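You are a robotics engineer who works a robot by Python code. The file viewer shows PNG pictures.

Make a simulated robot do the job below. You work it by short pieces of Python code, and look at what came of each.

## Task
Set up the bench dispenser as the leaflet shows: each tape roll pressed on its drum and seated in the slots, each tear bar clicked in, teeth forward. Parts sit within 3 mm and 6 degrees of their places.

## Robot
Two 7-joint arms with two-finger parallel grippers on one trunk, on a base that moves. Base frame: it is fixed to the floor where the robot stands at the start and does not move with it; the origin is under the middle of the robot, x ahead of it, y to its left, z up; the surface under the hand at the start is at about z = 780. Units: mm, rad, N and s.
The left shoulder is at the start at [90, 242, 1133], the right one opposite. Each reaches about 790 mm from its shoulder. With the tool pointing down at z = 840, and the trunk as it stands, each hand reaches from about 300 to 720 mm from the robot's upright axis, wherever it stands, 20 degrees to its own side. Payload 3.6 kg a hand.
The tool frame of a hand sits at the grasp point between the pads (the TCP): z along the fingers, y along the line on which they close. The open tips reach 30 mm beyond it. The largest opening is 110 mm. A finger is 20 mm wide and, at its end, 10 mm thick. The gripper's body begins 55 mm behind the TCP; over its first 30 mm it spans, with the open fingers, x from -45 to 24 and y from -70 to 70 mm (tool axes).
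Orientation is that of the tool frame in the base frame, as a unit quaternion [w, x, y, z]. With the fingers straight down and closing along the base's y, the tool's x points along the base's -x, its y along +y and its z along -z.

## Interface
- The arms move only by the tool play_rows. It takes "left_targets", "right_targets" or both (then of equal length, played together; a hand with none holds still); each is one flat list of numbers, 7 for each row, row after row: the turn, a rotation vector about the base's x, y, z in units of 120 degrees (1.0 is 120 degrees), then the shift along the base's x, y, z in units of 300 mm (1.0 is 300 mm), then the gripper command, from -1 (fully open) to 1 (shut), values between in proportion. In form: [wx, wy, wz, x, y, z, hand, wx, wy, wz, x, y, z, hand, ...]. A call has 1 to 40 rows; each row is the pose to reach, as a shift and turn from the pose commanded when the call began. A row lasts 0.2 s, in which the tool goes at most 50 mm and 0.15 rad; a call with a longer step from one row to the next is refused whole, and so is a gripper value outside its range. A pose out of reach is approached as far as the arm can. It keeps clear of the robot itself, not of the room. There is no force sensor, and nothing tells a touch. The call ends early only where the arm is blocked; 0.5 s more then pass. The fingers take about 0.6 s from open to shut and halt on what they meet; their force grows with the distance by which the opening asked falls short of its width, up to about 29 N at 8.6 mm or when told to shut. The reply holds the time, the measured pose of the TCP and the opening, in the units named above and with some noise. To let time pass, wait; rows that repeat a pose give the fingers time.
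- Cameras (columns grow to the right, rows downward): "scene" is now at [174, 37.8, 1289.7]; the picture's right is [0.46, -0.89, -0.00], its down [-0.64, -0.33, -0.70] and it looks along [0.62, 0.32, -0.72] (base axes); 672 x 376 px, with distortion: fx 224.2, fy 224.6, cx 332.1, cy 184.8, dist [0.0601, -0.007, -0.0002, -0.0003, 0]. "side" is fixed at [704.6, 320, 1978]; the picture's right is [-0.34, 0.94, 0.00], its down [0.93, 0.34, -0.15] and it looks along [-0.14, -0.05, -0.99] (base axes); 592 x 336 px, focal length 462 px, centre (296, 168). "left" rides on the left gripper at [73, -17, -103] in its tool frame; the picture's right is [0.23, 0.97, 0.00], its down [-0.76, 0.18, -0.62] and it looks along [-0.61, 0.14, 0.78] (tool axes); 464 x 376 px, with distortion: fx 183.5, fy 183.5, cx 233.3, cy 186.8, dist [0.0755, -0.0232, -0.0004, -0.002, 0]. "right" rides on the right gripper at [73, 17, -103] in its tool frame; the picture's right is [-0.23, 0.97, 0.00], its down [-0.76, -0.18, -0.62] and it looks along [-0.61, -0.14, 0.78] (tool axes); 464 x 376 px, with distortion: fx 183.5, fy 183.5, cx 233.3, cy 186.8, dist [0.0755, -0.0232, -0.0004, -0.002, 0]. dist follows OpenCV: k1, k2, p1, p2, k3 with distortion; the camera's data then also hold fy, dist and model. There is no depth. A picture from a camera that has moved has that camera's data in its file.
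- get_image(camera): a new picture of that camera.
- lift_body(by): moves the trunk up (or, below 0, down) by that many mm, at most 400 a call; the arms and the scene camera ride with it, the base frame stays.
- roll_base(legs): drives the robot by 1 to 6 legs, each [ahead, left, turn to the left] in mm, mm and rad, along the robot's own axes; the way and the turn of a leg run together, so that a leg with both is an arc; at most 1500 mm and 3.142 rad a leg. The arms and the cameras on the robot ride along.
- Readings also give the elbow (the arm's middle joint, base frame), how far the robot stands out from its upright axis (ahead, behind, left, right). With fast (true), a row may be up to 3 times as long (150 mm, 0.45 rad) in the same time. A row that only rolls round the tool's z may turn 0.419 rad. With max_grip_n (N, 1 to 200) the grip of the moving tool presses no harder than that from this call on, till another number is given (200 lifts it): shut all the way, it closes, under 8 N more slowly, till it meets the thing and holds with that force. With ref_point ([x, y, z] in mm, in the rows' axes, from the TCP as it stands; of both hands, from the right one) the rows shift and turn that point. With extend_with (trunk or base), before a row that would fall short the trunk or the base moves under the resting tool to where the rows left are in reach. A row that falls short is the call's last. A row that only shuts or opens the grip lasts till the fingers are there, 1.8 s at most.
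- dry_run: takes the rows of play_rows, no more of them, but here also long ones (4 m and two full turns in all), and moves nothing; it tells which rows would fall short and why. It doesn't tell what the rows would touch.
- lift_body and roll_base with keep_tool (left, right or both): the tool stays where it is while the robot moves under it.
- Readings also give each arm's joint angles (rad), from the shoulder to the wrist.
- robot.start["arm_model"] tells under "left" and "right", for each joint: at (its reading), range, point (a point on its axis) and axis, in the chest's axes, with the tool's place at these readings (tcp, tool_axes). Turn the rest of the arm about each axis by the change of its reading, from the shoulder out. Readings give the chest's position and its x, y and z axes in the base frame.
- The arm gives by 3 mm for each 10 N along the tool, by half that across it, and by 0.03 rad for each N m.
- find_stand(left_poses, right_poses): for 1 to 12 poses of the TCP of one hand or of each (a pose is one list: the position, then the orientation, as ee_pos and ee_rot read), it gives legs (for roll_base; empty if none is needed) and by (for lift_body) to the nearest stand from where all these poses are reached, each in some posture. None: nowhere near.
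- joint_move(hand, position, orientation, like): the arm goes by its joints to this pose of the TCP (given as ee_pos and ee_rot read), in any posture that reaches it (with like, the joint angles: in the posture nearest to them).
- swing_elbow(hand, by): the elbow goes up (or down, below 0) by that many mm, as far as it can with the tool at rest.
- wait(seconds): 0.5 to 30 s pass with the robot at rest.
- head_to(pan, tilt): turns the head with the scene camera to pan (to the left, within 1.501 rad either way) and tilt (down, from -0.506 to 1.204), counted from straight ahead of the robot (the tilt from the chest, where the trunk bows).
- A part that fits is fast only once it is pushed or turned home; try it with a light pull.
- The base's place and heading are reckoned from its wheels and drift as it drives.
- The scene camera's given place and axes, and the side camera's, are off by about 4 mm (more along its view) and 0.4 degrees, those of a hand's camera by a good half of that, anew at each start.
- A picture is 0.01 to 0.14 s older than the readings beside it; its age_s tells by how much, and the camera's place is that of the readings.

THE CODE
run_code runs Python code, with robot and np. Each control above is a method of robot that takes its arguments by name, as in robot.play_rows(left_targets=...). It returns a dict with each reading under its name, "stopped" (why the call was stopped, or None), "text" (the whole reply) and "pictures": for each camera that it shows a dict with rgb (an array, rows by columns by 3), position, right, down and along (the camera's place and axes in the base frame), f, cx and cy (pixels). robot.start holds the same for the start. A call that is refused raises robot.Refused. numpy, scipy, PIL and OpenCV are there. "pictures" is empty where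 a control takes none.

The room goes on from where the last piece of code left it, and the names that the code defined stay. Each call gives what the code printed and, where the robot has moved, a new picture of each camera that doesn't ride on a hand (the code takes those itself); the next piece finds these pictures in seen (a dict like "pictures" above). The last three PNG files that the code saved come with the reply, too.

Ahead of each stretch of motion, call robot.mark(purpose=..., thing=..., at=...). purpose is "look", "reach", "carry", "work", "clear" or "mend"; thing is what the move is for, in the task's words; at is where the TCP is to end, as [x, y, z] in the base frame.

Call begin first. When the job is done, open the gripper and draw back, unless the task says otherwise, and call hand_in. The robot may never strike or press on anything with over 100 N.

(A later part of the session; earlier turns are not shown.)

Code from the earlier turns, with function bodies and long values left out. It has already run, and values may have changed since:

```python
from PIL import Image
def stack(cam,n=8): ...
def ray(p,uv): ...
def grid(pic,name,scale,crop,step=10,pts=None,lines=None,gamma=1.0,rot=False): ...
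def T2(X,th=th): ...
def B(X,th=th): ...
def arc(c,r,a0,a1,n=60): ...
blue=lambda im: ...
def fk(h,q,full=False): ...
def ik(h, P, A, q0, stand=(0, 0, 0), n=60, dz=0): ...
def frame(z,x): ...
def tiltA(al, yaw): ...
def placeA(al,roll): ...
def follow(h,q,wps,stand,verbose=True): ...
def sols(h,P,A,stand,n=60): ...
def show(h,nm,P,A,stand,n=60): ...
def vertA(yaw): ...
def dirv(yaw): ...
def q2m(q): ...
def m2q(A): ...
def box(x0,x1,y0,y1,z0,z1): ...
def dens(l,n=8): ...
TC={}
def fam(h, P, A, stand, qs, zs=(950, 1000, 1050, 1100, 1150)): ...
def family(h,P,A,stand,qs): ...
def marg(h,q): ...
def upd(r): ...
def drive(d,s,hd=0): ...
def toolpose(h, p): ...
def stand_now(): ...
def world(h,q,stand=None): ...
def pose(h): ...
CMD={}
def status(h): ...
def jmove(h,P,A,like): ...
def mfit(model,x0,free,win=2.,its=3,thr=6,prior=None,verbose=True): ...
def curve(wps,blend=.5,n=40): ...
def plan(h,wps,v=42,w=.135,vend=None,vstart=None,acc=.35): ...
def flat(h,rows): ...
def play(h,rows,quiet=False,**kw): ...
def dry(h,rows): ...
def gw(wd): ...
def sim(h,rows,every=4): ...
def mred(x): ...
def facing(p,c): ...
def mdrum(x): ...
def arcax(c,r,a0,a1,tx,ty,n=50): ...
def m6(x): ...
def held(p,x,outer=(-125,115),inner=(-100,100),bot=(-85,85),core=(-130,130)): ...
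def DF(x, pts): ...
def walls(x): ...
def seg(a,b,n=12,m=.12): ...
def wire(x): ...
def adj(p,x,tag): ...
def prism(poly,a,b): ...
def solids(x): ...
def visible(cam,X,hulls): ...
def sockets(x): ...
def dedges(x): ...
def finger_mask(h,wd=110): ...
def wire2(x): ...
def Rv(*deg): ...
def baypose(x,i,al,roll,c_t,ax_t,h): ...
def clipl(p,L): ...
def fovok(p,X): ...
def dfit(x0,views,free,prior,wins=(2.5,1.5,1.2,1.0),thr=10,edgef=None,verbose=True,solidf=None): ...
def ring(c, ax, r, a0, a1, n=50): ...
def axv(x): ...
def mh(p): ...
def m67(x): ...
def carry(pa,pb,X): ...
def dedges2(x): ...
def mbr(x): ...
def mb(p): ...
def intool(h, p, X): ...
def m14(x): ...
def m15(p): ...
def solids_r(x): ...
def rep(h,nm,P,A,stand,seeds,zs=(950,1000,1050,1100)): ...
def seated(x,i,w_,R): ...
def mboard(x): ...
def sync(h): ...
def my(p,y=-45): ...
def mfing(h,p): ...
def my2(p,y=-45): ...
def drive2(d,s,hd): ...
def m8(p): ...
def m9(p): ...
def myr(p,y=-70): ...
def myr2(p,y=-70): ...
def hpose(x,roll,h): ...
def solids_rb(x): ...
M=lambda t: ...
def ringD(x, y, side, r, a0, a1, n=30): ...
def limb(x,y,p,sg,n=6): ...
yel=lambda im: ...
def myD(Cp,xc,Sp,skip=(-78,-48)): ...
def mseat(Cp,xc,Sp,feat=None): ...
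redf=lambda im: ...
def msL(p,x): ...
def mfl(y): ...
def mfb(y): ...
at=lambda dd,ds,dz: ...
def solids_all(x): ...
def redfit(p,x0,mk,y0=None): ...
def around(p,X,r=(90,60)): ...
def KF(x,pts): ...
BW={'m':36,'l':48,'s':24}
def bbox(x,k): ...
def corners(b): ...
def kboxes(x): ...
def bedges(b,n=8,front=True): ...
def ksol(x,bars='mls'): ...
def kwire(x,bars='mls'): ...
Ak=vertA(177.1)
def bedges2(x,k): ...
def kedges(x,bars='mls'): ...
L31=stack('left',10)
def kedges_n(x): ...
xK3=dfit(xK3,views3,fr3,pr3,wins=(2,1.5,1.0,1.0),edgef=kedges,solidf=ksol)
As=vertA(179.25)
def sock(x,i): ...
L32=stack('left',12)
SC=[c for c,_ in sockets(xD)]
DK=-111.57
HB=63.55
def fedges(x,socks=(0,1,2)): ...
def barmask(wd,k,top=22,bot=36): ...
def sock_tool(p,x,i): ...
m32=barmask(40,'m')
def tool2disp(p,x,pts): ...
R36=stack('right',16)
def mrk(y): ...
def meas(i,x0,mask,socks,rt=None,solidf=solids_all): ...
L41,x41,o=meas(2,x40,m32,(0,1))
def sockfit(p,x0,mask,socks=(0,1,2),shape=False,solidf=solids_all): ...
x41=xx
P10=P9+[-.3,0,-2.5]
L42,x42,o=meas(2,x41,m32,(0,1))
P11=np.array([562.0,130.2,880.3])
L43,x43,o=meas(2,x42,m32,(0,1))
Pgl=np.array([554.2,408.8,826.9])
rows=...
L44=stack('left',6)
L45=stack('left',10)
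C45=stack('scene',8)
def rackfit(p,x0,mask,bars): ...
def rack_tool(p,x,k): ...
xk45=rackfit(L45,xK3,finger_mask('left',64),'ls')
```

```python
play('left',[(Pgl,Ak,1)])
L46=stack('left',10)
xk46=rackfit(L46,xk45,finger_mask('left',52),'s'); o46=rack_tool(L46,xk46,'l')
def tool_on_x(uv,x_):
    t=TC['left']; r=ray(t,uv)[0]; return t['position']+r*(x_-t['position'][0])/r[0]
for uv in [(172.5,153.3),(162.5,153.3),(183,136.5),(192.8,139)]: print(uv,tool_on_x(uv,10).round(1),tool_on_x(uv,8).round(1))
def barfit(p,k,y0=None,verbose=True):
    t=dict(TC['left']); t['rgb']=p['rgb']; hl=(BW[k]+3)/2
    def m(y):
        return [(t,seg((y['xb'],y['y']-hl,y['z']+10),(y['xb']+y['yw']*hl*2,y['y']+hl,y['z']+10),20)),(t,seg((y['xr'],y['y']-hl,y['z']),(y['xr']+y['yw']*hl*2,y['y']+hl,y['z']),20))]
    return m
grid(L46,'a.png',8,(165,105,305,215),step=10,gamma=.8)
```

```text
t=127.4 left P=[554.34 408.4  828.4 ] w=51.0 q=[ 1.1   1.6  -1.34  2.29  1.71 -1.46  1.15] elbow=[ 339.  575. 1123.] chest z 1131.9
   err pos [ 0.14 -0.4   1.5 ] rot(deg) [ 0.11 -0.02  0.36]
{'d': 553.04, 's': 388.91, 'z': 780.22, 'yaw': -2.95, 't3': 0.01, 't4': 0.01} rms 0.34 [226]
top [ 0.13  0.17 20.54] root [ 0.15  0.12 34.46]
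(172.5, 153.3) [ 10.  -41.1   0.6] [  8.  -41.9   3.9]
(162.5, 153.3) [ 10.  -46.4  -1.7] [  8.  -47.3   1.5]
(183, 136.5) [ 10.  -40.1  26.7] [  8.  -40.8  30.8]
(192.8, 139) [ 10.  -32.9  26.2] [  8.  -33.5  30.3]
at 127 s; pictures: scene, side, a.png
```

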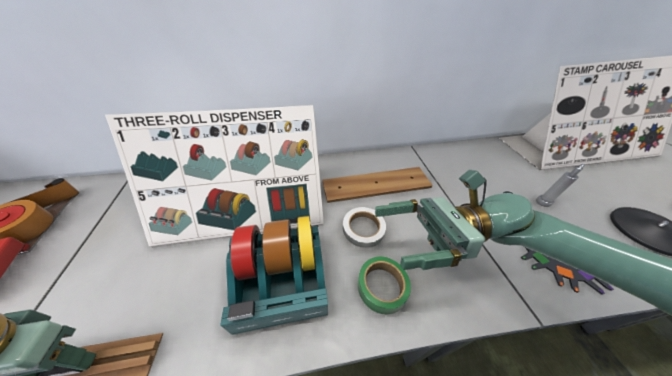

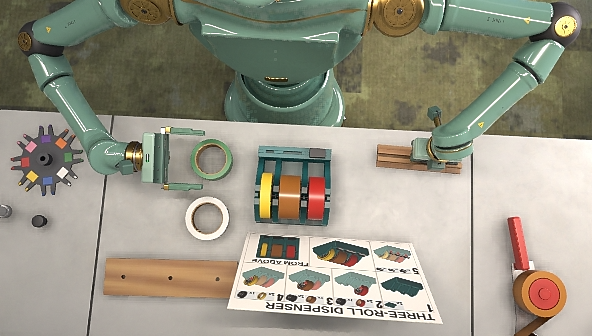

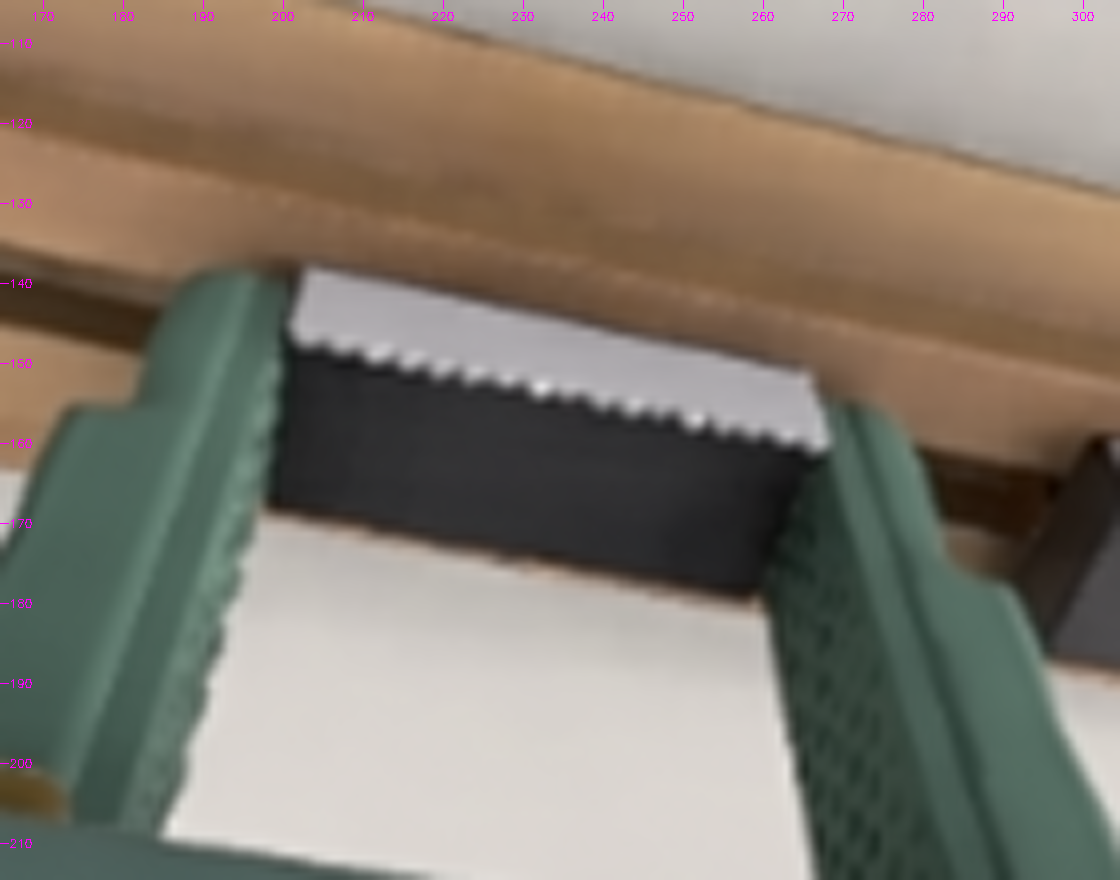

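```python
xk31=rackfit(L31,xK3,finger_mask('left',40),'ls'); o31=rack_tool(L31,xk31,'m')
def blade(p,k,rt):
    t=dict(TC['left']); t['rgb']=p['rgb']; hl=(BW[k]+3)/2; zb=rt[2]-5.1; zt=rt[2]-13.9
    def m(y):
        return [(t,seg((y['xb']-y['yw']*hl,-.95-hl,zb),(y['xb']+y['yw']*hl,-.95+hl,zb),20)),(t,seg((y['xr']-y['yw']*hl,-.95-hl,zt),(y['xr']+y['yw']*hl,-.95+hl,zt),20))]
    y=mfit(m,dict(xb=rt[0]+11.2,xr=rt[0]-11.2,yw=0),['xb','xr','yw'],win=1.5,verbose=False)
    print('blade',round(y['xb']-rt[0],2),'rear',round(y['xr']-rt[0],2),'yaw deg',round(np.degrees(y['yw']),2)); return y
blade(L31,'m',o31[1]); blade(L43,'m',o31[1]); blade(L46,'l',o46[1])
```

```text
{'d': 552.56, 's': 388.85, 'z': 779.33, 'yaw': -2.9, 't3': -0.27, 't4': -0.21} rms 0.34 [245]
top [ 0.86 -1.02 22.5 ] root [ 0.88 -0.96 36.42]
blade 10.38 rear -12.41 yaw deg -0.11
blade 10.5 rear -13.04 yaw deg 0.27
blade 11.19 rear -11.51 yaw deg 0.08
at 127 s; pictures: none, as the robot has not moved
```

```python
root_l=np.array([-.3,-1.1,34.55]); As2=vertA(179.33)
Ph2=np.array([561.5,67.8,889.0]); Pc=CMD['left'][0]
rows=plan('left',[(Pc+[0,0,24],Ak,1,6),(Pc+[20,-50,85],Ak,1,45),(np.array([574,200,926.]),vertA(178.6),1,50),(Ph2+[0,2,35],As2,1,20),(Ph2,As2,1)],vstart=(10,12),vend=(12,14))
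for r_ in rows: print(r_[0].round(1))
sim('left',rows,3); dry('left',rows)
```

```text
[554.2 408.8 836.4]
[554.4 408.2 849.5]
[560.4 393.2 869.9]
[569.1 367.7 896.8]
[573.7 331.6 913.1]
[574.1 291.8 917.9]
[574.1 251.7 921.4]
[573.3 211.7 924.2]
[571.1 171.6 925.3]
[567.4 131.6 924.9]
[563.7  93.1 924.4]
[561.6  70.2 913.5]
[561.5  68.4 899.2]
[561.5  67.8 889. ]
2 [560. 393. 870.] 0.0 [ 1.16  1.59 -1.26  2.34  1.85 -1.61  1.24] [ 346.  575. 1129.]
5 [574. 292. 918.] 0.0 [ 1.32  1.25 -1.19  2.44  2.12 -2.02  1.82] [ 440.  547. 1090.]
8 [571. 172. 925.] 0.0 [ 1.49  0.79 -1.35  2.4   2.2  -2.14  2.33] [ 553.  458. 1074.]
11 [562.  70. 914.] 0.0 [ 1.53  0.41 -1.46  2.24  2.14 -2.13  2.55] [ 607.  354. 1066.]
13 [562.  68. 889.] 0.0 [ 1.45  0.41 -1.48  2.22  2.05 -2.13  2.53] [ 601.  352. 1044.]
14 rows: every row is in reach
at 127 s; pictures: scene, side
```

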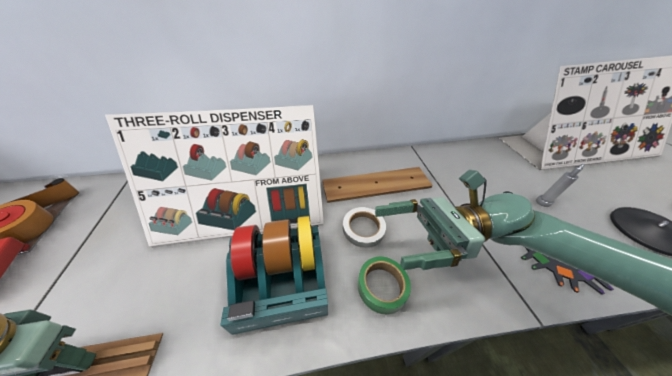

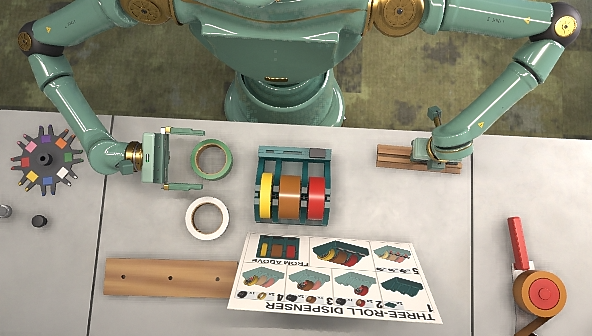

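```python
robot.mark(purpose='carry',thing='long tear bar',at=B(Ph2+[0,0,-13]).tolist())
play('left',rows)
def barsolid(x,i,k):
    hl=(BW[k]+3.5)/2; return DF(x,corners((DK-13,DK+11.5,SC[i]-hl,SC[i]+hl,HB,HB+16.5)))
sol_m=lambda x:solids_all(x)+[barsolid(x,2,'m')]
m52=barmask(52,'l',top=20,bot=35)
L47,x47,o=meas(1,x41,m52,(0,),rt=root_l,solidf=sol_m); blade(L47,'l',o46[1])
grid(adj(L47,x47,'t'),'b.png',5,(105,70,365,220),step=20,gamma=.8,lines=fedges(x47,(0,1)))
```

```text
t=130.6 left P=[560.36  66.58 890.8 ] w=51.0 q=[ 1.5   0.41 -1.5   2.22  2.06 -2.1   2.52] elbow=[ 600.  351. 1052.] chest z 1134.3
   err pos [-1.14 -1.22  1.8 ] rot(deg) [0.38 0.17 0.21]
{'d': 674.48, 's': -19.21, 'z': 778.53, 'yaw': -0.78, 't3': -0.12, 't4': -0.01} rms 0.22 [116]
socket in tool [-2.37 -0.45 46.33] long axis [ -0.2  100.     0.61] down [ -0.01  -0.62 100.  ]
tongue root in dispenser [-2.07 -0.74 11.77]
blade 11.41 rear -11.83 yaw deg 0.17
at 131 s; pictures: scene, side, b.png
```

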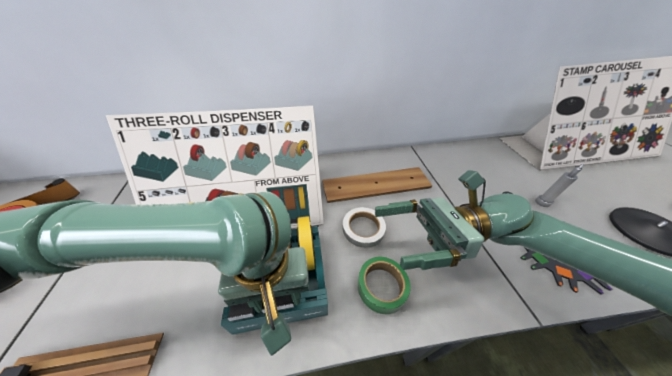

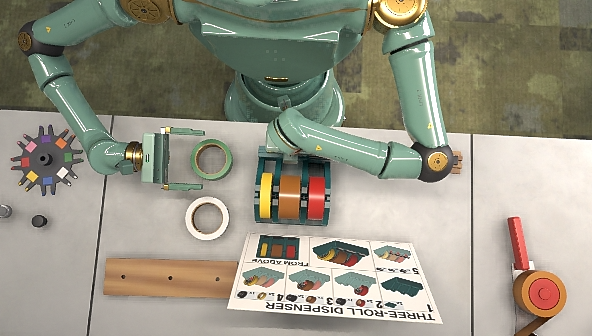

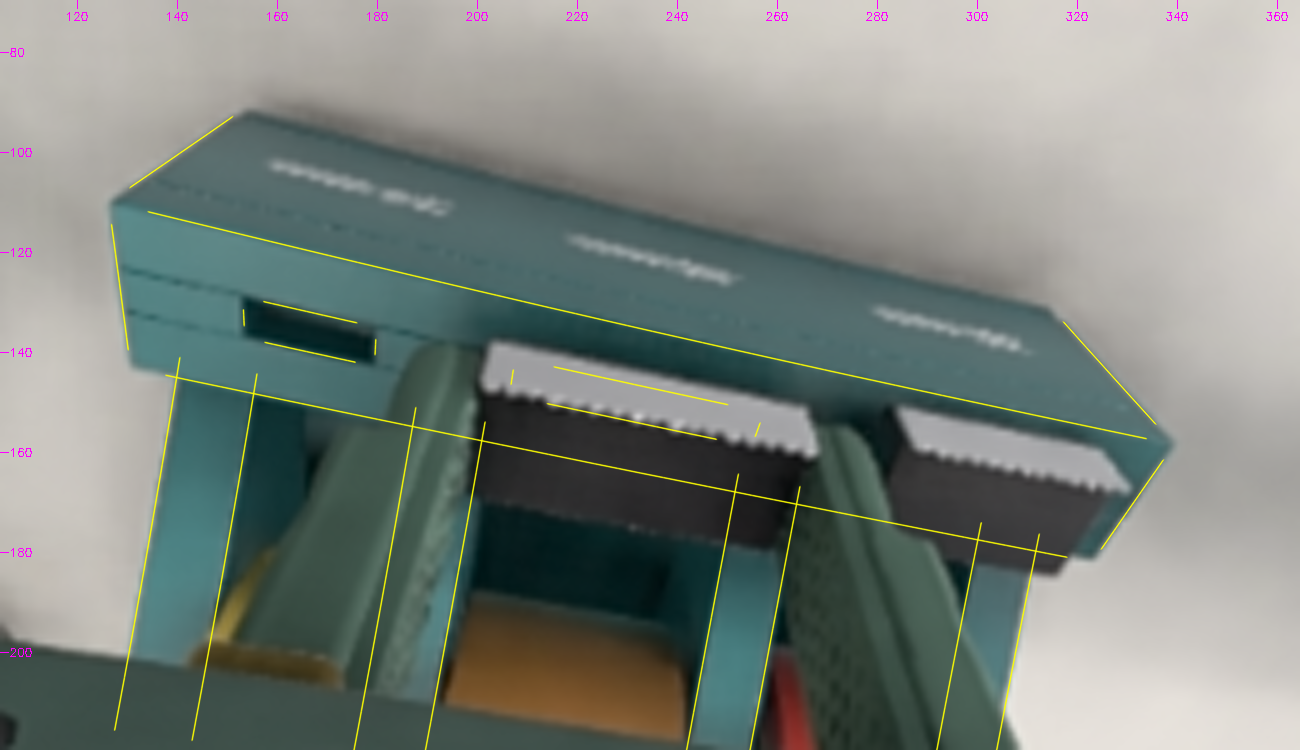

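```python
Q1=Ph2+[1.8,.6,-.4]
play('left',[(Q1,As2,1)])
L48,x48,o=meas(1,x47,m52,(0,),rt=root_l,solidf=sol_m)
```

```text
t=131.0 left P=[562.17  68.63 889.1 ] w=51.0 q=[ 1.49  0.41 -1.5   2.21  2.06 -2.1   2.51] elbow=[ 599.  354. 1049.] chest z 1134.4
   err pos [-1.13  0.23  0.5 ] rot(deg) [0.38 0.17 0.21]
{'d': 673.53, 's': -18.89, 'z': 777.24, 'yaw': -0.77, 't3': -0.08, 't4': -0.03} rms 0.25 [118]
socket in tool [ 0.15 -0.95 45.7 ] long axis [-0.22 99.99  0.72] down [ -0.19  -0.73 100.  ]
tongue root in dispenser [ 0.49 -0.24 11.14]
at 131 s; pictures: scene, side
```

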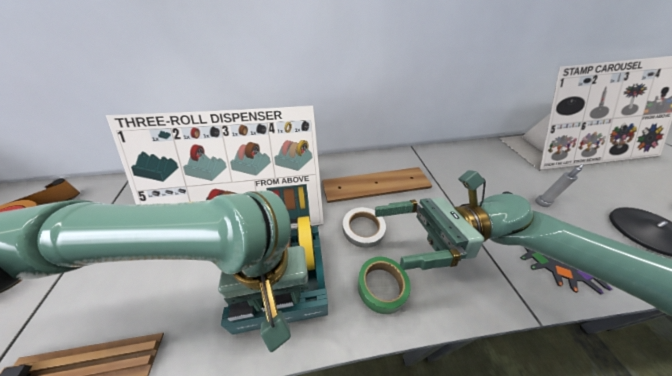

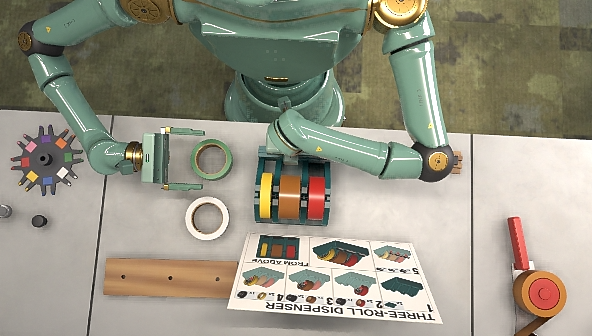

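```python
Q2=Q1+[-.8,.15,-6]
play('left',[(Q1+[-.8,.15,-.3],As2,1),(Q1+[-.8,.15,-2.5],As2,1),(Q2,As2,1)])
L49,x49,o=meas(1,x48,m52,(0,),rt=root_l,solidf=sol_m)
```

```text
t=132.0 left P=[562.51  69.05 884.  ] w=51.0 q=[ 1.48  0.41 -1.5   2.21  2.04 -2.09  2.5 ] elbow=[ 602.  353. 1046.] chest z 1134.3
   err pos [0.01 0.5  1.4 ] rot(deg) [0.38 0.17 0.09]
{'d': 674.5, 's': -18.6, 'z': 779.19, 'yaw': -0.64, 't3': -0.07, 't4': -0.04} rms 0.25 [112]
socket in tool [-0.73 -1.28 39.9 ] long axis [ -0.01 100.     0.39] down [ -0.31  -0.41 100.  ]
tongue root in dispenser [-0.41  0.14  5.35]
at 132 s; pictures: scene, side
```

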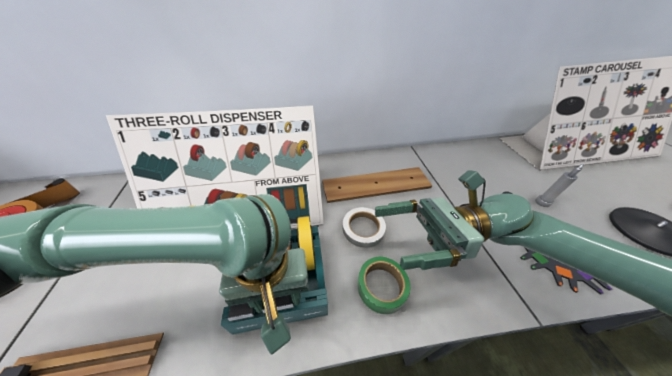

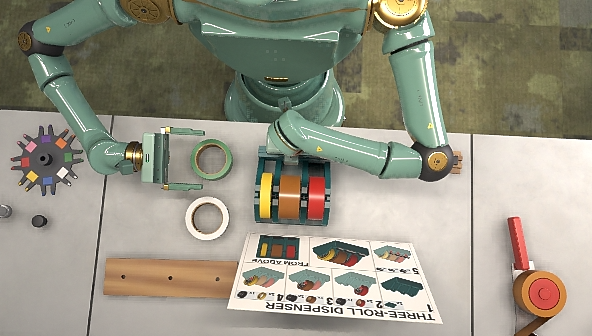

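```python
Q3=Q2+[0,0,-12.2]
robot.mark(purpose='work',thing='long tear bar',at=B(Q2+[0,0,-5.2]).tolist())
play('left',[(Q2+[0,0,-4],As2,1),(Q2+[0,0,-8.5],As2,1),(Q3,As2,1)])
L50,x50,o=meas(1,x49,m52,(0,),rt=root_l,solidf=sol_m); blade(L50,'l',o46[1])
grid(L50,'b.png',6,(160,110,350,210),step=10,gamma=.8)
```

```text
t=133.0 left P=[560.44  67.81 879.4 ] w=51.0 q=[ 1.46  0.41 -1.51  2.21  2.01 -2.08  2.49] elbow=[ 598.  353. 1043.] chest z 1135.3
   err pos [-2.06 -0.74  9.  ] rot(deg) [ 0.21 -0.15  0.09]
{'d': 673.72, 's': -18.69, 'z': 779.02, 'yaw': -0.74, 't3': -0.09, 't4': -0.06} rms 0.18 [94]
socket in tool [-1.28 -0.92 35.4 ] long axis [ -0.13 100.     0.12] down [  0.33  -0.14 100.  ]
tongue root in dispenser [-0.96 -0.21  0.84]
blade 11.31 rear -11.76 yaw deg 0.32
at 133 s; pictures: scene, side, b.png
```

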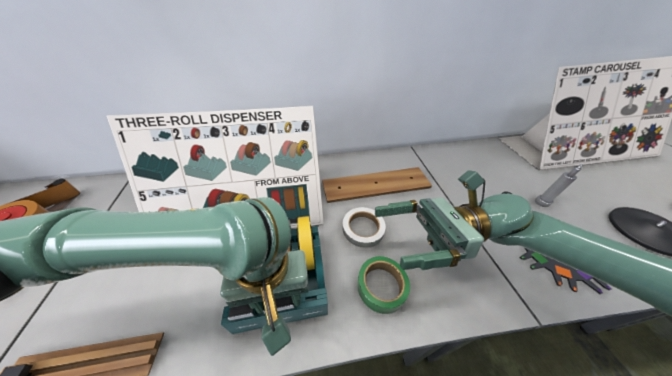

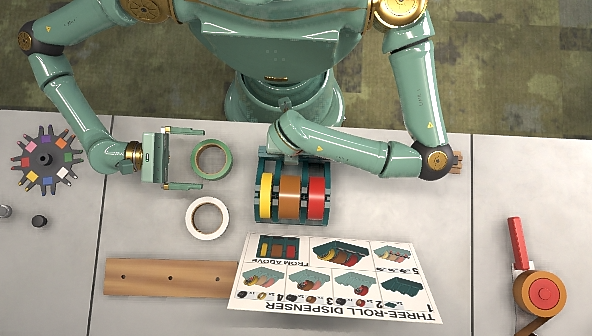

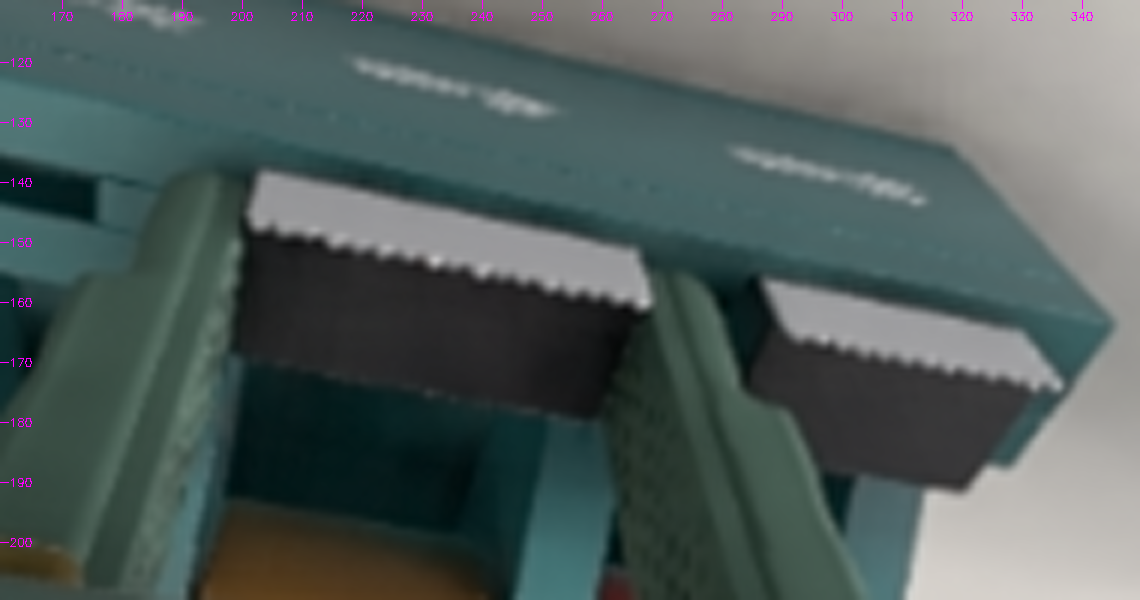

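```python
def barlines(p,x,ks,tag='t'):
    pa=adj(p,x,tag); out={}
    for k in ks:
        i={'s':0,'l':1,'m':2}[k]; hl=(BW[k]+3)/2
        def m(y): return [(pa,DF(x,seg((DK+y['bf'],SC[i]-hl,HB+5.1),(DK+y['bf'],SC[i]+hl,HB+5.1),20))),(pa,DF(x,seg((DK+y['hk'],SC[i]-hl,HB+13.9),(DK+y['hk'],SC[i]+hl,HB+13.9),20)))]
        out[k]=mfit(m,dict(bf=-12,hk=10.8),['bf','hk'],win=1.5,thr=4,verbose=False); print(k,{a:round(float(b),2) for a,b in out[k].items()})
    return out
barlines(L43,x43,'m'); barlines(L47,x47,'m'); barlines(L50,x50,'lm')
Q4=Q2+[-.6,-.3,-4.6+2.3]
play('left',[((Q3+Q4)/2+[0,0,1.5],As2,1),(Q4,As2,1)])
L51,x51,o=meas(1,x50,m52,(0,),rt=root_l,solidf=sol_m); barlines(L51,x51,'lm')
```

```text
m {'bf': -12.05, 'hk': 11.57}
m {'bf': -12.25, 'hk': 10.43}
l {'bf': -12.33, 'hk': 11.03}
m {'bf': -12.33, 'hk': 10.43}
t=133.9 left P=[560.35  67.53 882.9 ] w=51.0 q=[ 1.48  0.41 -1.51  2.21  2.03 -2.08  2.5 ] elbow=[ 601.  353. 1043.] chest z 1134.7
   err pos [-1.55 -0.72  2.6 ] rot(deg) [ 0.21 -0.15  0.09]
{'d': 674.1, 's': -19.16, 'z': 778.75, 'yaw': -0.73, 't3': -0.1, 't4': -0.06} rms 0.22 [104]
socket in tool [-1.65 -1.38 39.  ] long axis [-0.2  99.99  0.33] down [ 0.2  -0.35 99.99]
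tongue root in dispenser [-1.36  0.22  4.46]
l {'bf': -11.1, 'hk': 13.19}
m {'bf': -12.36, 'hk': 10.44}
at 134 s; pictures: scene, side
```

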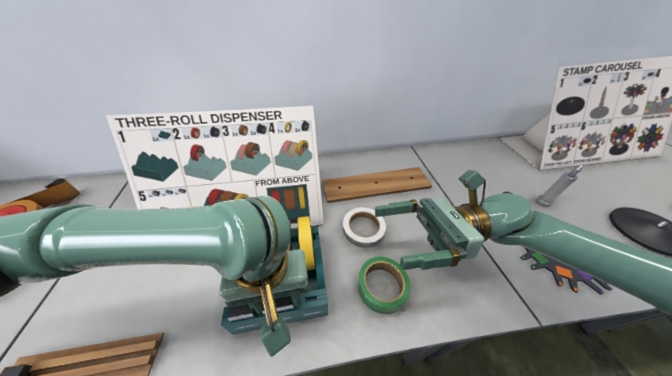

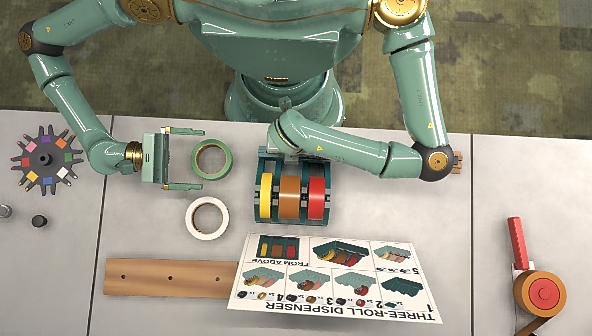

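```python
Q5=np.r_[Q2[:2]+[-.2,-.1],867.0]
robot.mark(purpose='mend',thing='long tear bar',at=B(np.r_[Q5[:2],877.5]).tolist())
play('left',[(np.r_[Q5[:2],z_],As2,1) for z_ in(876.5,872.5,869.5,867)])
L52,x52,o=meas(1,x50,m52,(0,),rt=root_l,solidf=sol_m); barlines(L52,x52,'lm'); blade(L52,'l',o46[1])
grid(L52,'b.png',6,(160,110,350,210),step=10,gamma=.8)
print(np.abs(L52['rgb']-L50['rgb'])[100:200,120:350].mean())
```

```text
t=134.9 left P=[561.33  69.63 878.9 ] w=51.0 q=[ 1.45  0.41 -1.5   2.21  2.01 -2.1   2.5 ] elbow=[ 599.  355. 1043.] chest z 1135.1
   err pos [-0.97  1.18 11.9 ] rot(deg) [ 0.19 -0.26  0.09]
{'d': 674.16, 's': -18.91, 'z': 779.22, 'yaw': -0.84, 't3': -0.19, 't4': -0.06} rms 0.22 [98]
socket in tool [-0.95 -1.35 35.14] long axis [ -0.17 100.     0.13] down [  0.37  -0.15 100.01]
tongue root in dispenser [-0.63  0.22  0.57]
l {'bf': -12.1, 'hk': 11.16}
m {'bf': -12.36, 'hk': 10.38}
blade 11.29 rear -11.75 yaw deg 0.35
4.3931115942028995
at 135 s; pictures: scene, side, b.png
```

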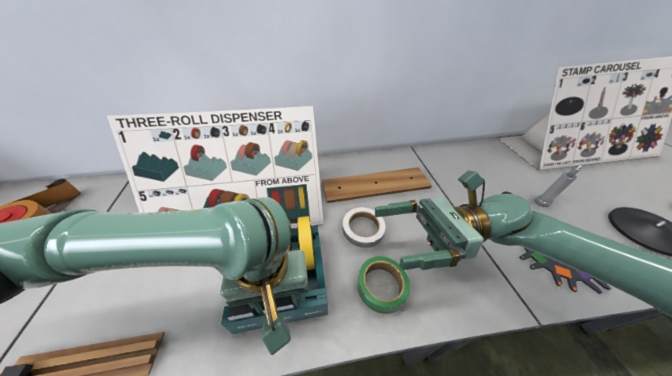

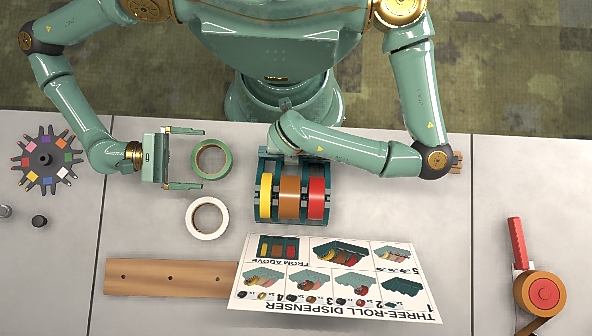

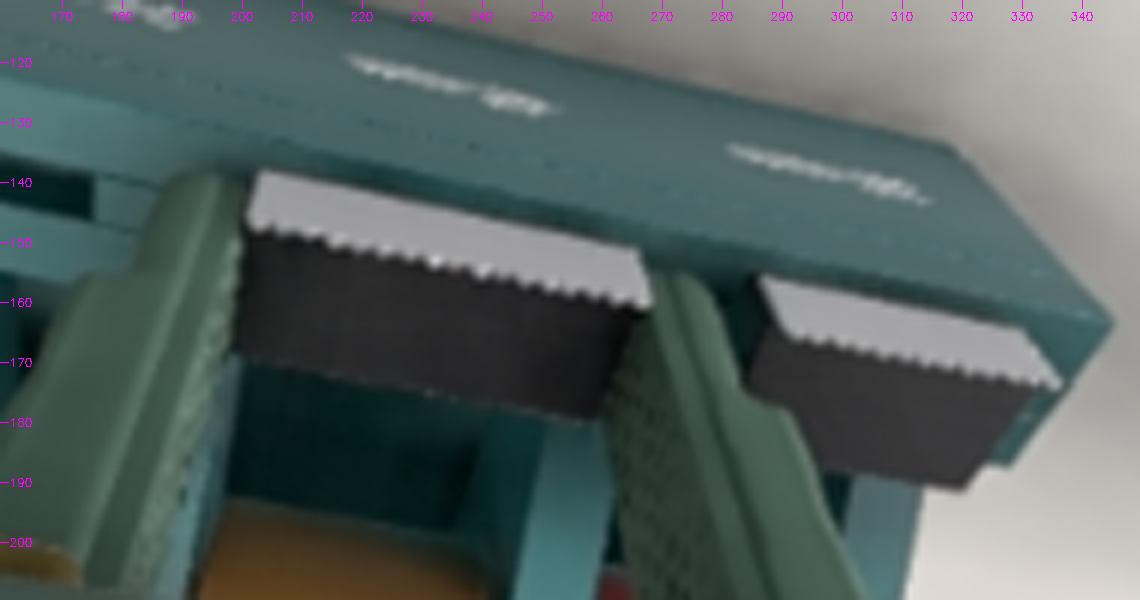

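```python
Q6=np.r_[Q5[:2],879.1]
robot.mark(purpose='work',thing='long tear bar',at=B(Q6).tolist())
play('left',[(np.r_[Q5[:2],z_],As2,1) for z_ in(873,877.5,879.1)])
L53,x53,o=meas(1,x52,m52,(0,),rt=root_l,solidf=sol_m); barlines(L53,x53,'lm')
print(np.abs(L53['rgb']-L52['rgb'])[100:200,120:350].mean())
```

```text
t=136.0 left P=[561.38  68.14 881.2 ] w=51.0 q=[ 1.47  0.41 -1.5   2.21  2.03 -2.09  2.5 ] elbow=[ 600.  355. 1046.] chest z 1134.2
   err pos [-0.92 -0.31  2.1 ] rot(deg) [0.36 0.06 0.09]
{'d': 673.79, 's': -18.7, 'z': 777.93, 'yaw': -0.83, 't3': -0.04, 't4': -0.06} rms 0.22 [104]
socket in tool [-0.84 -1.23 36.96] long axis [ -0.11 100.     0.25] down [ -0.03  -0.27 100.  ]
tongue root in dispenser [-0.51  0.1   2.39]
l {'bf': -11.13, 'hk': 12.63}
m {'bf': -12.36, 'hk': 10.37}
3.9604217391304353
at 136 s; pictures: scene, side
```

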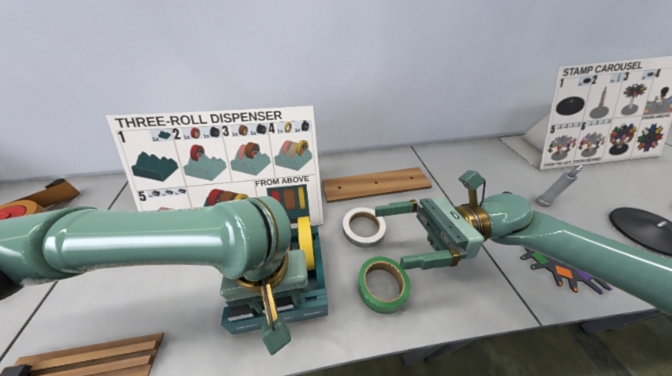

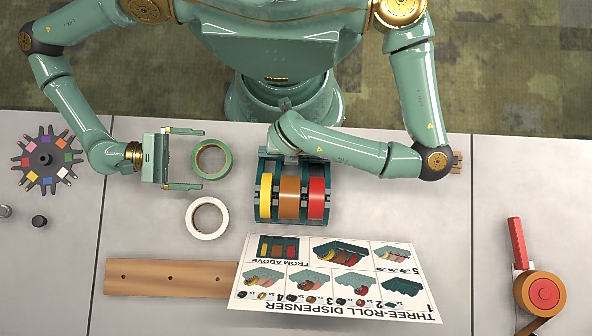

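```python
def bladelen(p,k,rt):
    t=dict(TC['left']); t['rgb']=p['rgb']; xb=rt[0]+11.2
    def m(y): return [(t,seg((xb,y['a'],rt[2]-6.5),(xb,y['a'],rt[2]-14),10,.05)),(t,seg((xb,y['b'],rt[2]-6.5),(xb,y['b'],rt[2]-14),10,.05))]
    hl=(BW[k]+2)/2
    y=mfit(m,dict(a=-.95-hl,b=-.95+hl),['a','b'],win=2,verbose=False); print(k,'len',round(y['b']-y['a'],2),'mid',round((y['a']+y['b'])/2,2))
for p_ in (L31,L32,L43): bladelen(p_,'m',o31[1])
for p_ in (L46,L47,L50,L52): bladelen(p_,'l',o46[1])
R53=stack('right',12)
a=[]
for p_ in (R36,R53):
    grid(p_,'t.png',16,(218,128,248,184),step=10,gamma=.8); a.append(np.array(Image.open('t.png')))
Image.fromarray(np.hstack(a)).save('a.png')
grid(L53,'b.png',6,(160,110,350,210),step=10,gamma=.6)
grid(L32,'c.png',10,(60,85,200,150),step=10,gamma=.45)
```

```text
m len 37.91 mid -1.02
m len 37.86 mid -0.97
m len 38.05 mid -1.01
l len 50.09 mid -0.87
l len 50.17 mid -0.86
l len 50.14 mid -0.86
l len 50.13 mid -0.86
at 136 s; pictures: a.png, b.png, c.png
```

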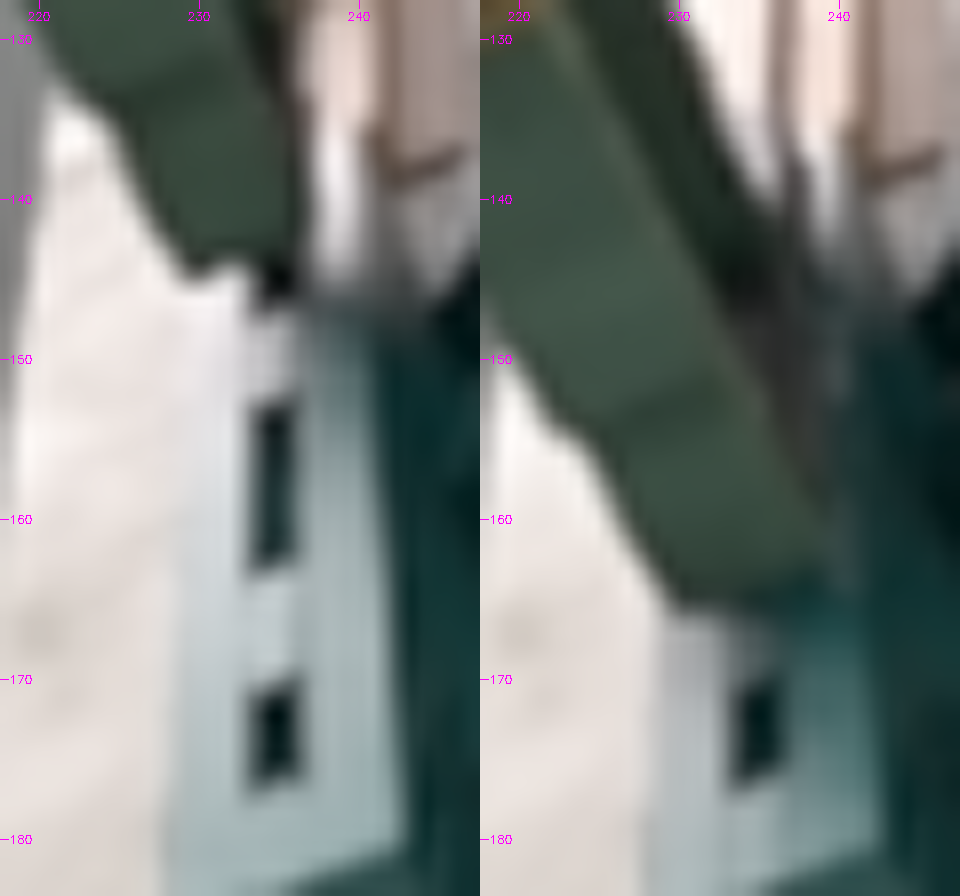

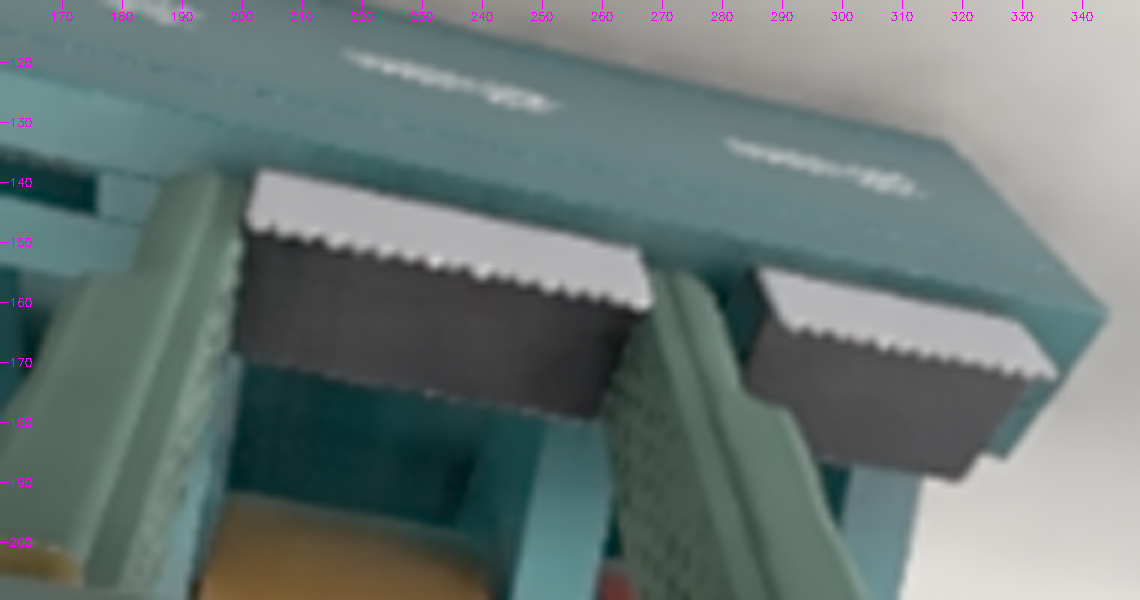

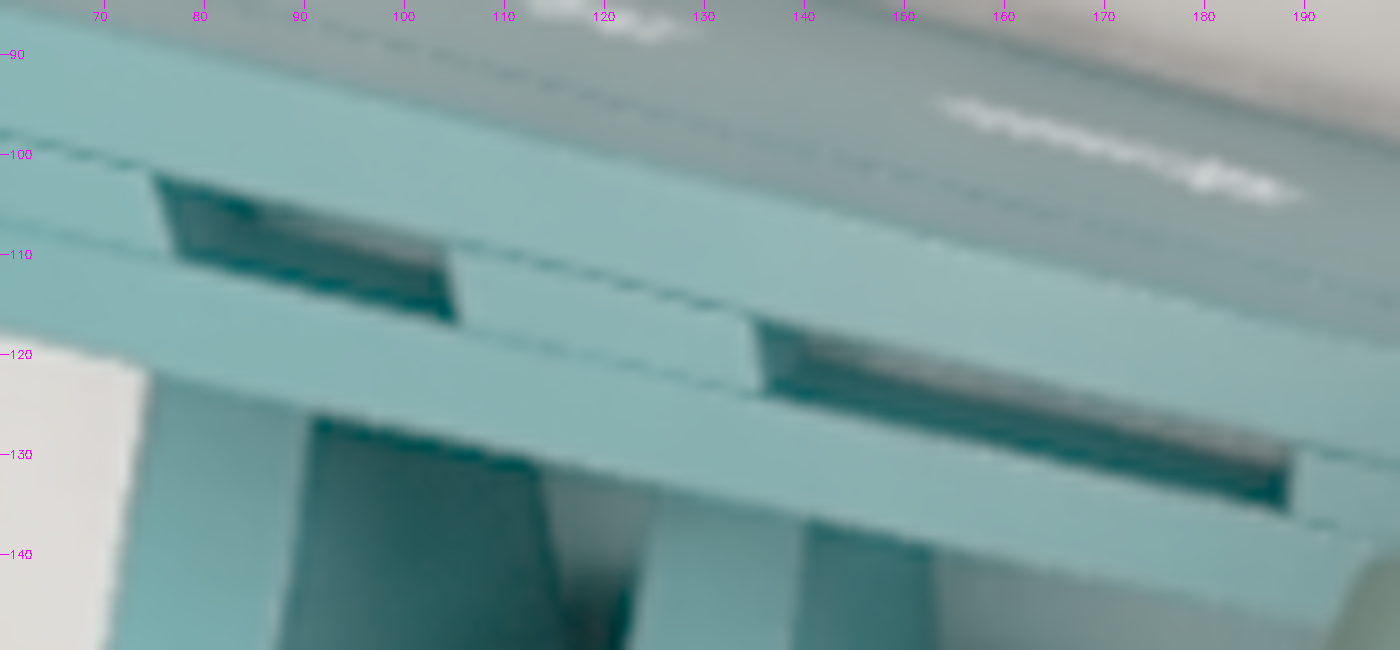

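```python
root_l=np.array([-.3,-1.15,34.1])
Q7=np.r_[Q5[:2]+[.6,0],864.0]
robot.mark(purpose='mend',thing='long tear bar',at=B(np.r_[Q7[:2],877.]).tolist())
play('left',[(np.r_[Q7[:2],z_],As2,1) for z_ in(877.5,873,868,864)])
L54,x54,o=meas(1,x52,m52,(0,),rt=root_l,solidf=sol_m); barlines(L54,x54,'lm'); blade(L54,'l',o46[1]); bladelen(L54,'l',o46[1])
grid(L54,'b.png',6,(160,110,350,210),step=10,gamma=.6)
```

```text
t=137.1 left P=[561.54  67.99 877.4 ] w=51.4 q=[ 1.46  0.41 -1.51  2.2   2.01 -2.08  2.48] elbow=[ 598.  352. 1039.] chest z 1134.0
   err pos [-1.36 -0.46 13.4 ] rot(deg) [ 0.09 -0.13  0.09]
{'d': 673.74, 's': -17.61, 'z': 778.62, 'yaw': -0.7, 't3': -0.03, 't4': -0.1} rms 0.19 [95]
socket in tool [-0.55 -0.73 34.16] long axis [  0.03 100.    -0.05] down [  0.31   0.03 100.  ]
tongue root in dispenser [-0.24 -0.45  0.06]
l {'bf': -11.79, 'hk': 11.42}
m {'bf': -12.3, 'hk': 10.42}
blade 10.93 rear -12.31 yaw deg 0.18
l len 50.2 mid -0.82
at 137 s; pictures: scene, side, b.png
```

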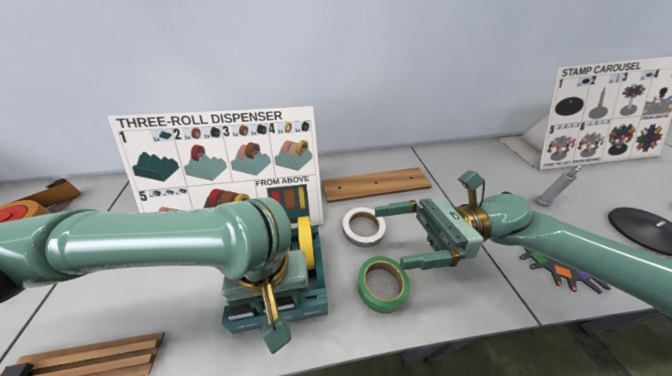

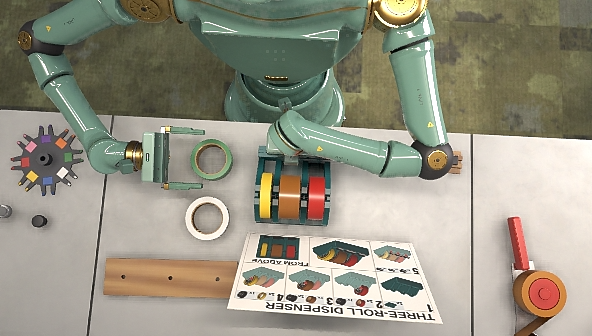

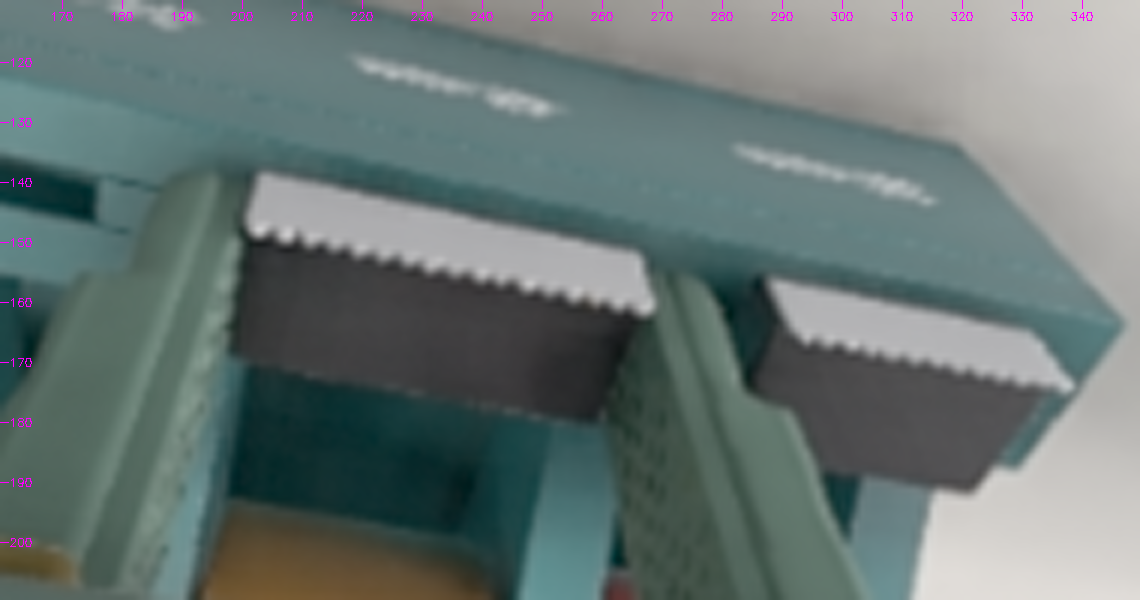

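```python
Q8=np.r_[Q7[:2],878.3]
robot.mark(purpose='work',thing='long tear bar',at=B(Q8).tolist())
play('left',[(np.r_[Q7[:2],z_],As2,1) for z_ in(871,876.5,878.3)])
L55,x55,o=meas(1,x54,m52,(0,),rt=root_l,solidf=sol_m); barlines(L55,x55,'lm'); blade(L55,'l',o46[1]); bladelen(L55,'l',o46[1])
print(np.abs(L55['rgb']-L54['rgb'])[100:200,120:350].mean())
```

```text
t=138.0 left P=[562.52  68.41 878.6 ] w=51.0 q=[ 1.47  0.41 -1.51  2.21  2.02 -2.08  2.49] elbow=[ 599.  353. 1045.] chest z 1134.8
   err pos [-0.38 -0.04  0.3 ] rot(deg) [ 0.24  0.08 -0.02]
{'d': 673.69, 's': -18.33, 'z': 779.33, 'yaw': -0.84, 't3': -0.11, 't4': -0.05} rms 0.2 [100]
socket in tool [-0.45 -1.46 35.67] long axis [  0.   100.     0.14] down [  0.04  -0.15 100.  ]
tongue root in dispenser [-0.15  0.29  1.57]
l {'bf': -10.91, 'hk': 12.65}
m {'bf': -12.36, 'hk': 10.45}
blade 10.9 rear -12.18 yaw deg 0.57
l len 50.28 mid -0.84
5.009573913043479
at 138 s; pictures: scene, side
```

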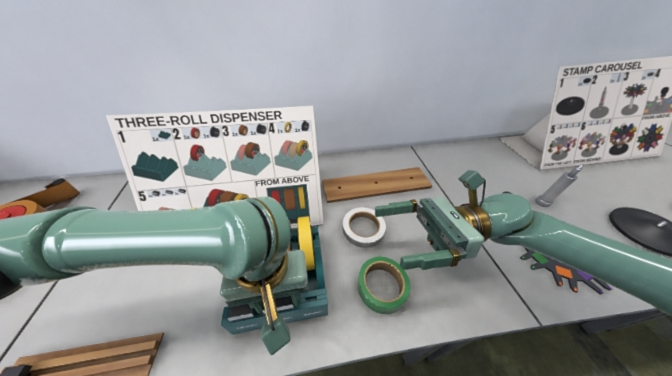

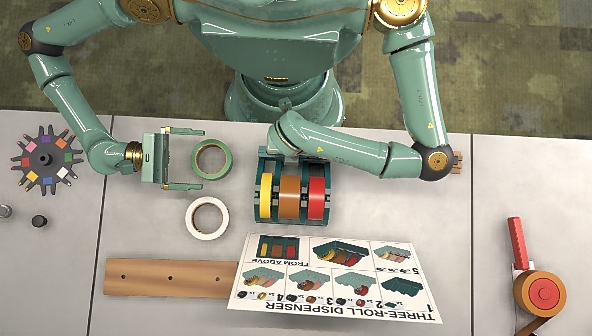

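```python
def bladefit(p,x,k,tag='t',z0=0,pr=True,L=None):
    pa=adj(p,x,tag); i={'s':0,'l':1,'m':2}[k]; hl=(L or (BW[k]+1.96))/2
    def m(y):
        P=lambda s,z:(DK+y['d']-12+np.radians(y['yw'])*s,SC[i]+y['s']+s,HB+y['z']+z)
        return [(pa,DF(x,seg(P(-hl,5.1),P(hl,5.1),24))),(pa,DF(x,seg(P(-hl,6.5),P(-hl,14),12,.05))),(pa,DF(x,seg(P(hl,6.5),P(hl,14),12,.05)))]
    y=mfit(m,dict(d=0,s=0,z=z0,yw=0),['d','s','z','yw'],win=2,its=4,verbose=False)
    if pr: print('  ',k,{a:round(float(b),2) for a,b in y.items()})
    return y
for nm,p_,x_,ks,z0 in (('L41',L41,x41,'m',0),('L43',L43,x43,'m',0),('L47',L47,x47,'m',0),('L49',L49,x49,'lm',0),('L50',L50,x50,'lm',0),('L52',L52,x52,'lm',0),('L53',L53,x53,'lm',0),('L54',L54,x54,'lm',0),('L55',L55,x55,'lm',0)):
    print(nm); [bladefit(p_,x_,k,z0=(5 if nm=='L49' and k=='l' else 0)) for k in ks]
def tool_on_y(uv,y_):
    t=TC['left']; r=ray(t,uv)[0]; return t['position']+r*(y_-t['position'][1])/r[1]
print(tool_on_y((274,156),31.3),tool_on_y((265.5,175),31.3))
```

```text
L41
   m {'d': -0.93, 's': 0.24, 'z': 1.89, 'yw': 0.28}
L43
   m {'d': -0.88, 's': 0.26, 'z': 1.8, 'yw': 0.16}
L47
   m {'d': -1.78, 's': -2.01, 'z': 3.51, 'yw': 0.01}
L49
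   l {'d': -0.18, 's': 0.25, 'z': 5.37, 'yw': -0.16}
   m {'d': -1.74, 's': -1.99, 'z': 3.32, 'yw': 0.02}
L50
   l {'d': -0.82, 's': -0.09, 'z': 1.02, 'yw': -0.26}
   m {'d': -1.52, 's': -1.66, 'z': 2.53, 'yw': -0.14}
L52
   l {'d': -0.48, 's': 0.34, 'z': 0.76, 'yw': -0.33}
   m {'d': -1.67, 's': -1.86, 'z': 2.81, 'yw': -0.1}
L53
   l {'d': -0.32, 's': 0.21, 'z': 2.54, 'yw': -0.26}
   m {'d': -1.56, 's': -1.64, 'z': 2.6, 'yw': -0.2}
L54
   l {'d': -0.18, 's': -0.19, 'z': 0.83, 'yw': -0.05}
   m {'d': -1.79, 's': -1.97, 'z': 3.19, 'yw': -0.06}
L55
   l {'d': -0.15, 's': 0.49, 'z': 2.59, 'yw': -0.01}
   m {'d': -1.39, 's': -1.47, 'z': 2.25, 'yw': -0.25}
[ 9.81 31.3  27.71] [-9.86 31.3  28.72]
at 138 s; pictures: none, as the robot has not moved
```

```python
root_l=np.array([-1.1,-1.1,34.0])
Q9=np.r_[Q7[:2]+[-.6,-.3],888.3]
robot.mark(purpose='mend',thing='long tear bar',at=B(Q9).tolist())
play('left',[(Q8+[0,0,8],As2,1),(Q8+[0,0,19],As2,1),(Q8+[-.3,-.1,23],As2,1),(Q9+[0,0,5],As2,1),(Q9,As2,1)])
L56,x56,o=meas(1,x48,m52,(0,),rt=root_l,solidf=sol_m); blade(L56,'l',o46[1])
```

```text
t=139.4 left P=[563.21  68.61 889.5 ] w=51.0 q=[ 1.5   0.41 -1.5   2.21  2.06 -2.09  2.51] elbow=[ 604.  353. 1052.] chest z 1133.3
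   err pos [0.91 0.46 1.2 ] rot(deg) [ 0.23 -0.04  0.09]
{'d': 673.82, 's': -18.8, 'z': 779.78, 'yaw': -0.83, 't3': -0.07, 't4': -0.02} rms 0.26 [119]
socket in tool [ 0.5  -0.71 45.15] long axis [ -0.19 100.     0.49] down [-0.01 -0.51 99.99]
tongue root in dispenser [ 1.62 -0.46 11.15]
blade 10.99 rear -12.46 yaw deg 0.26
at 139 s; pictures: scene, side
```

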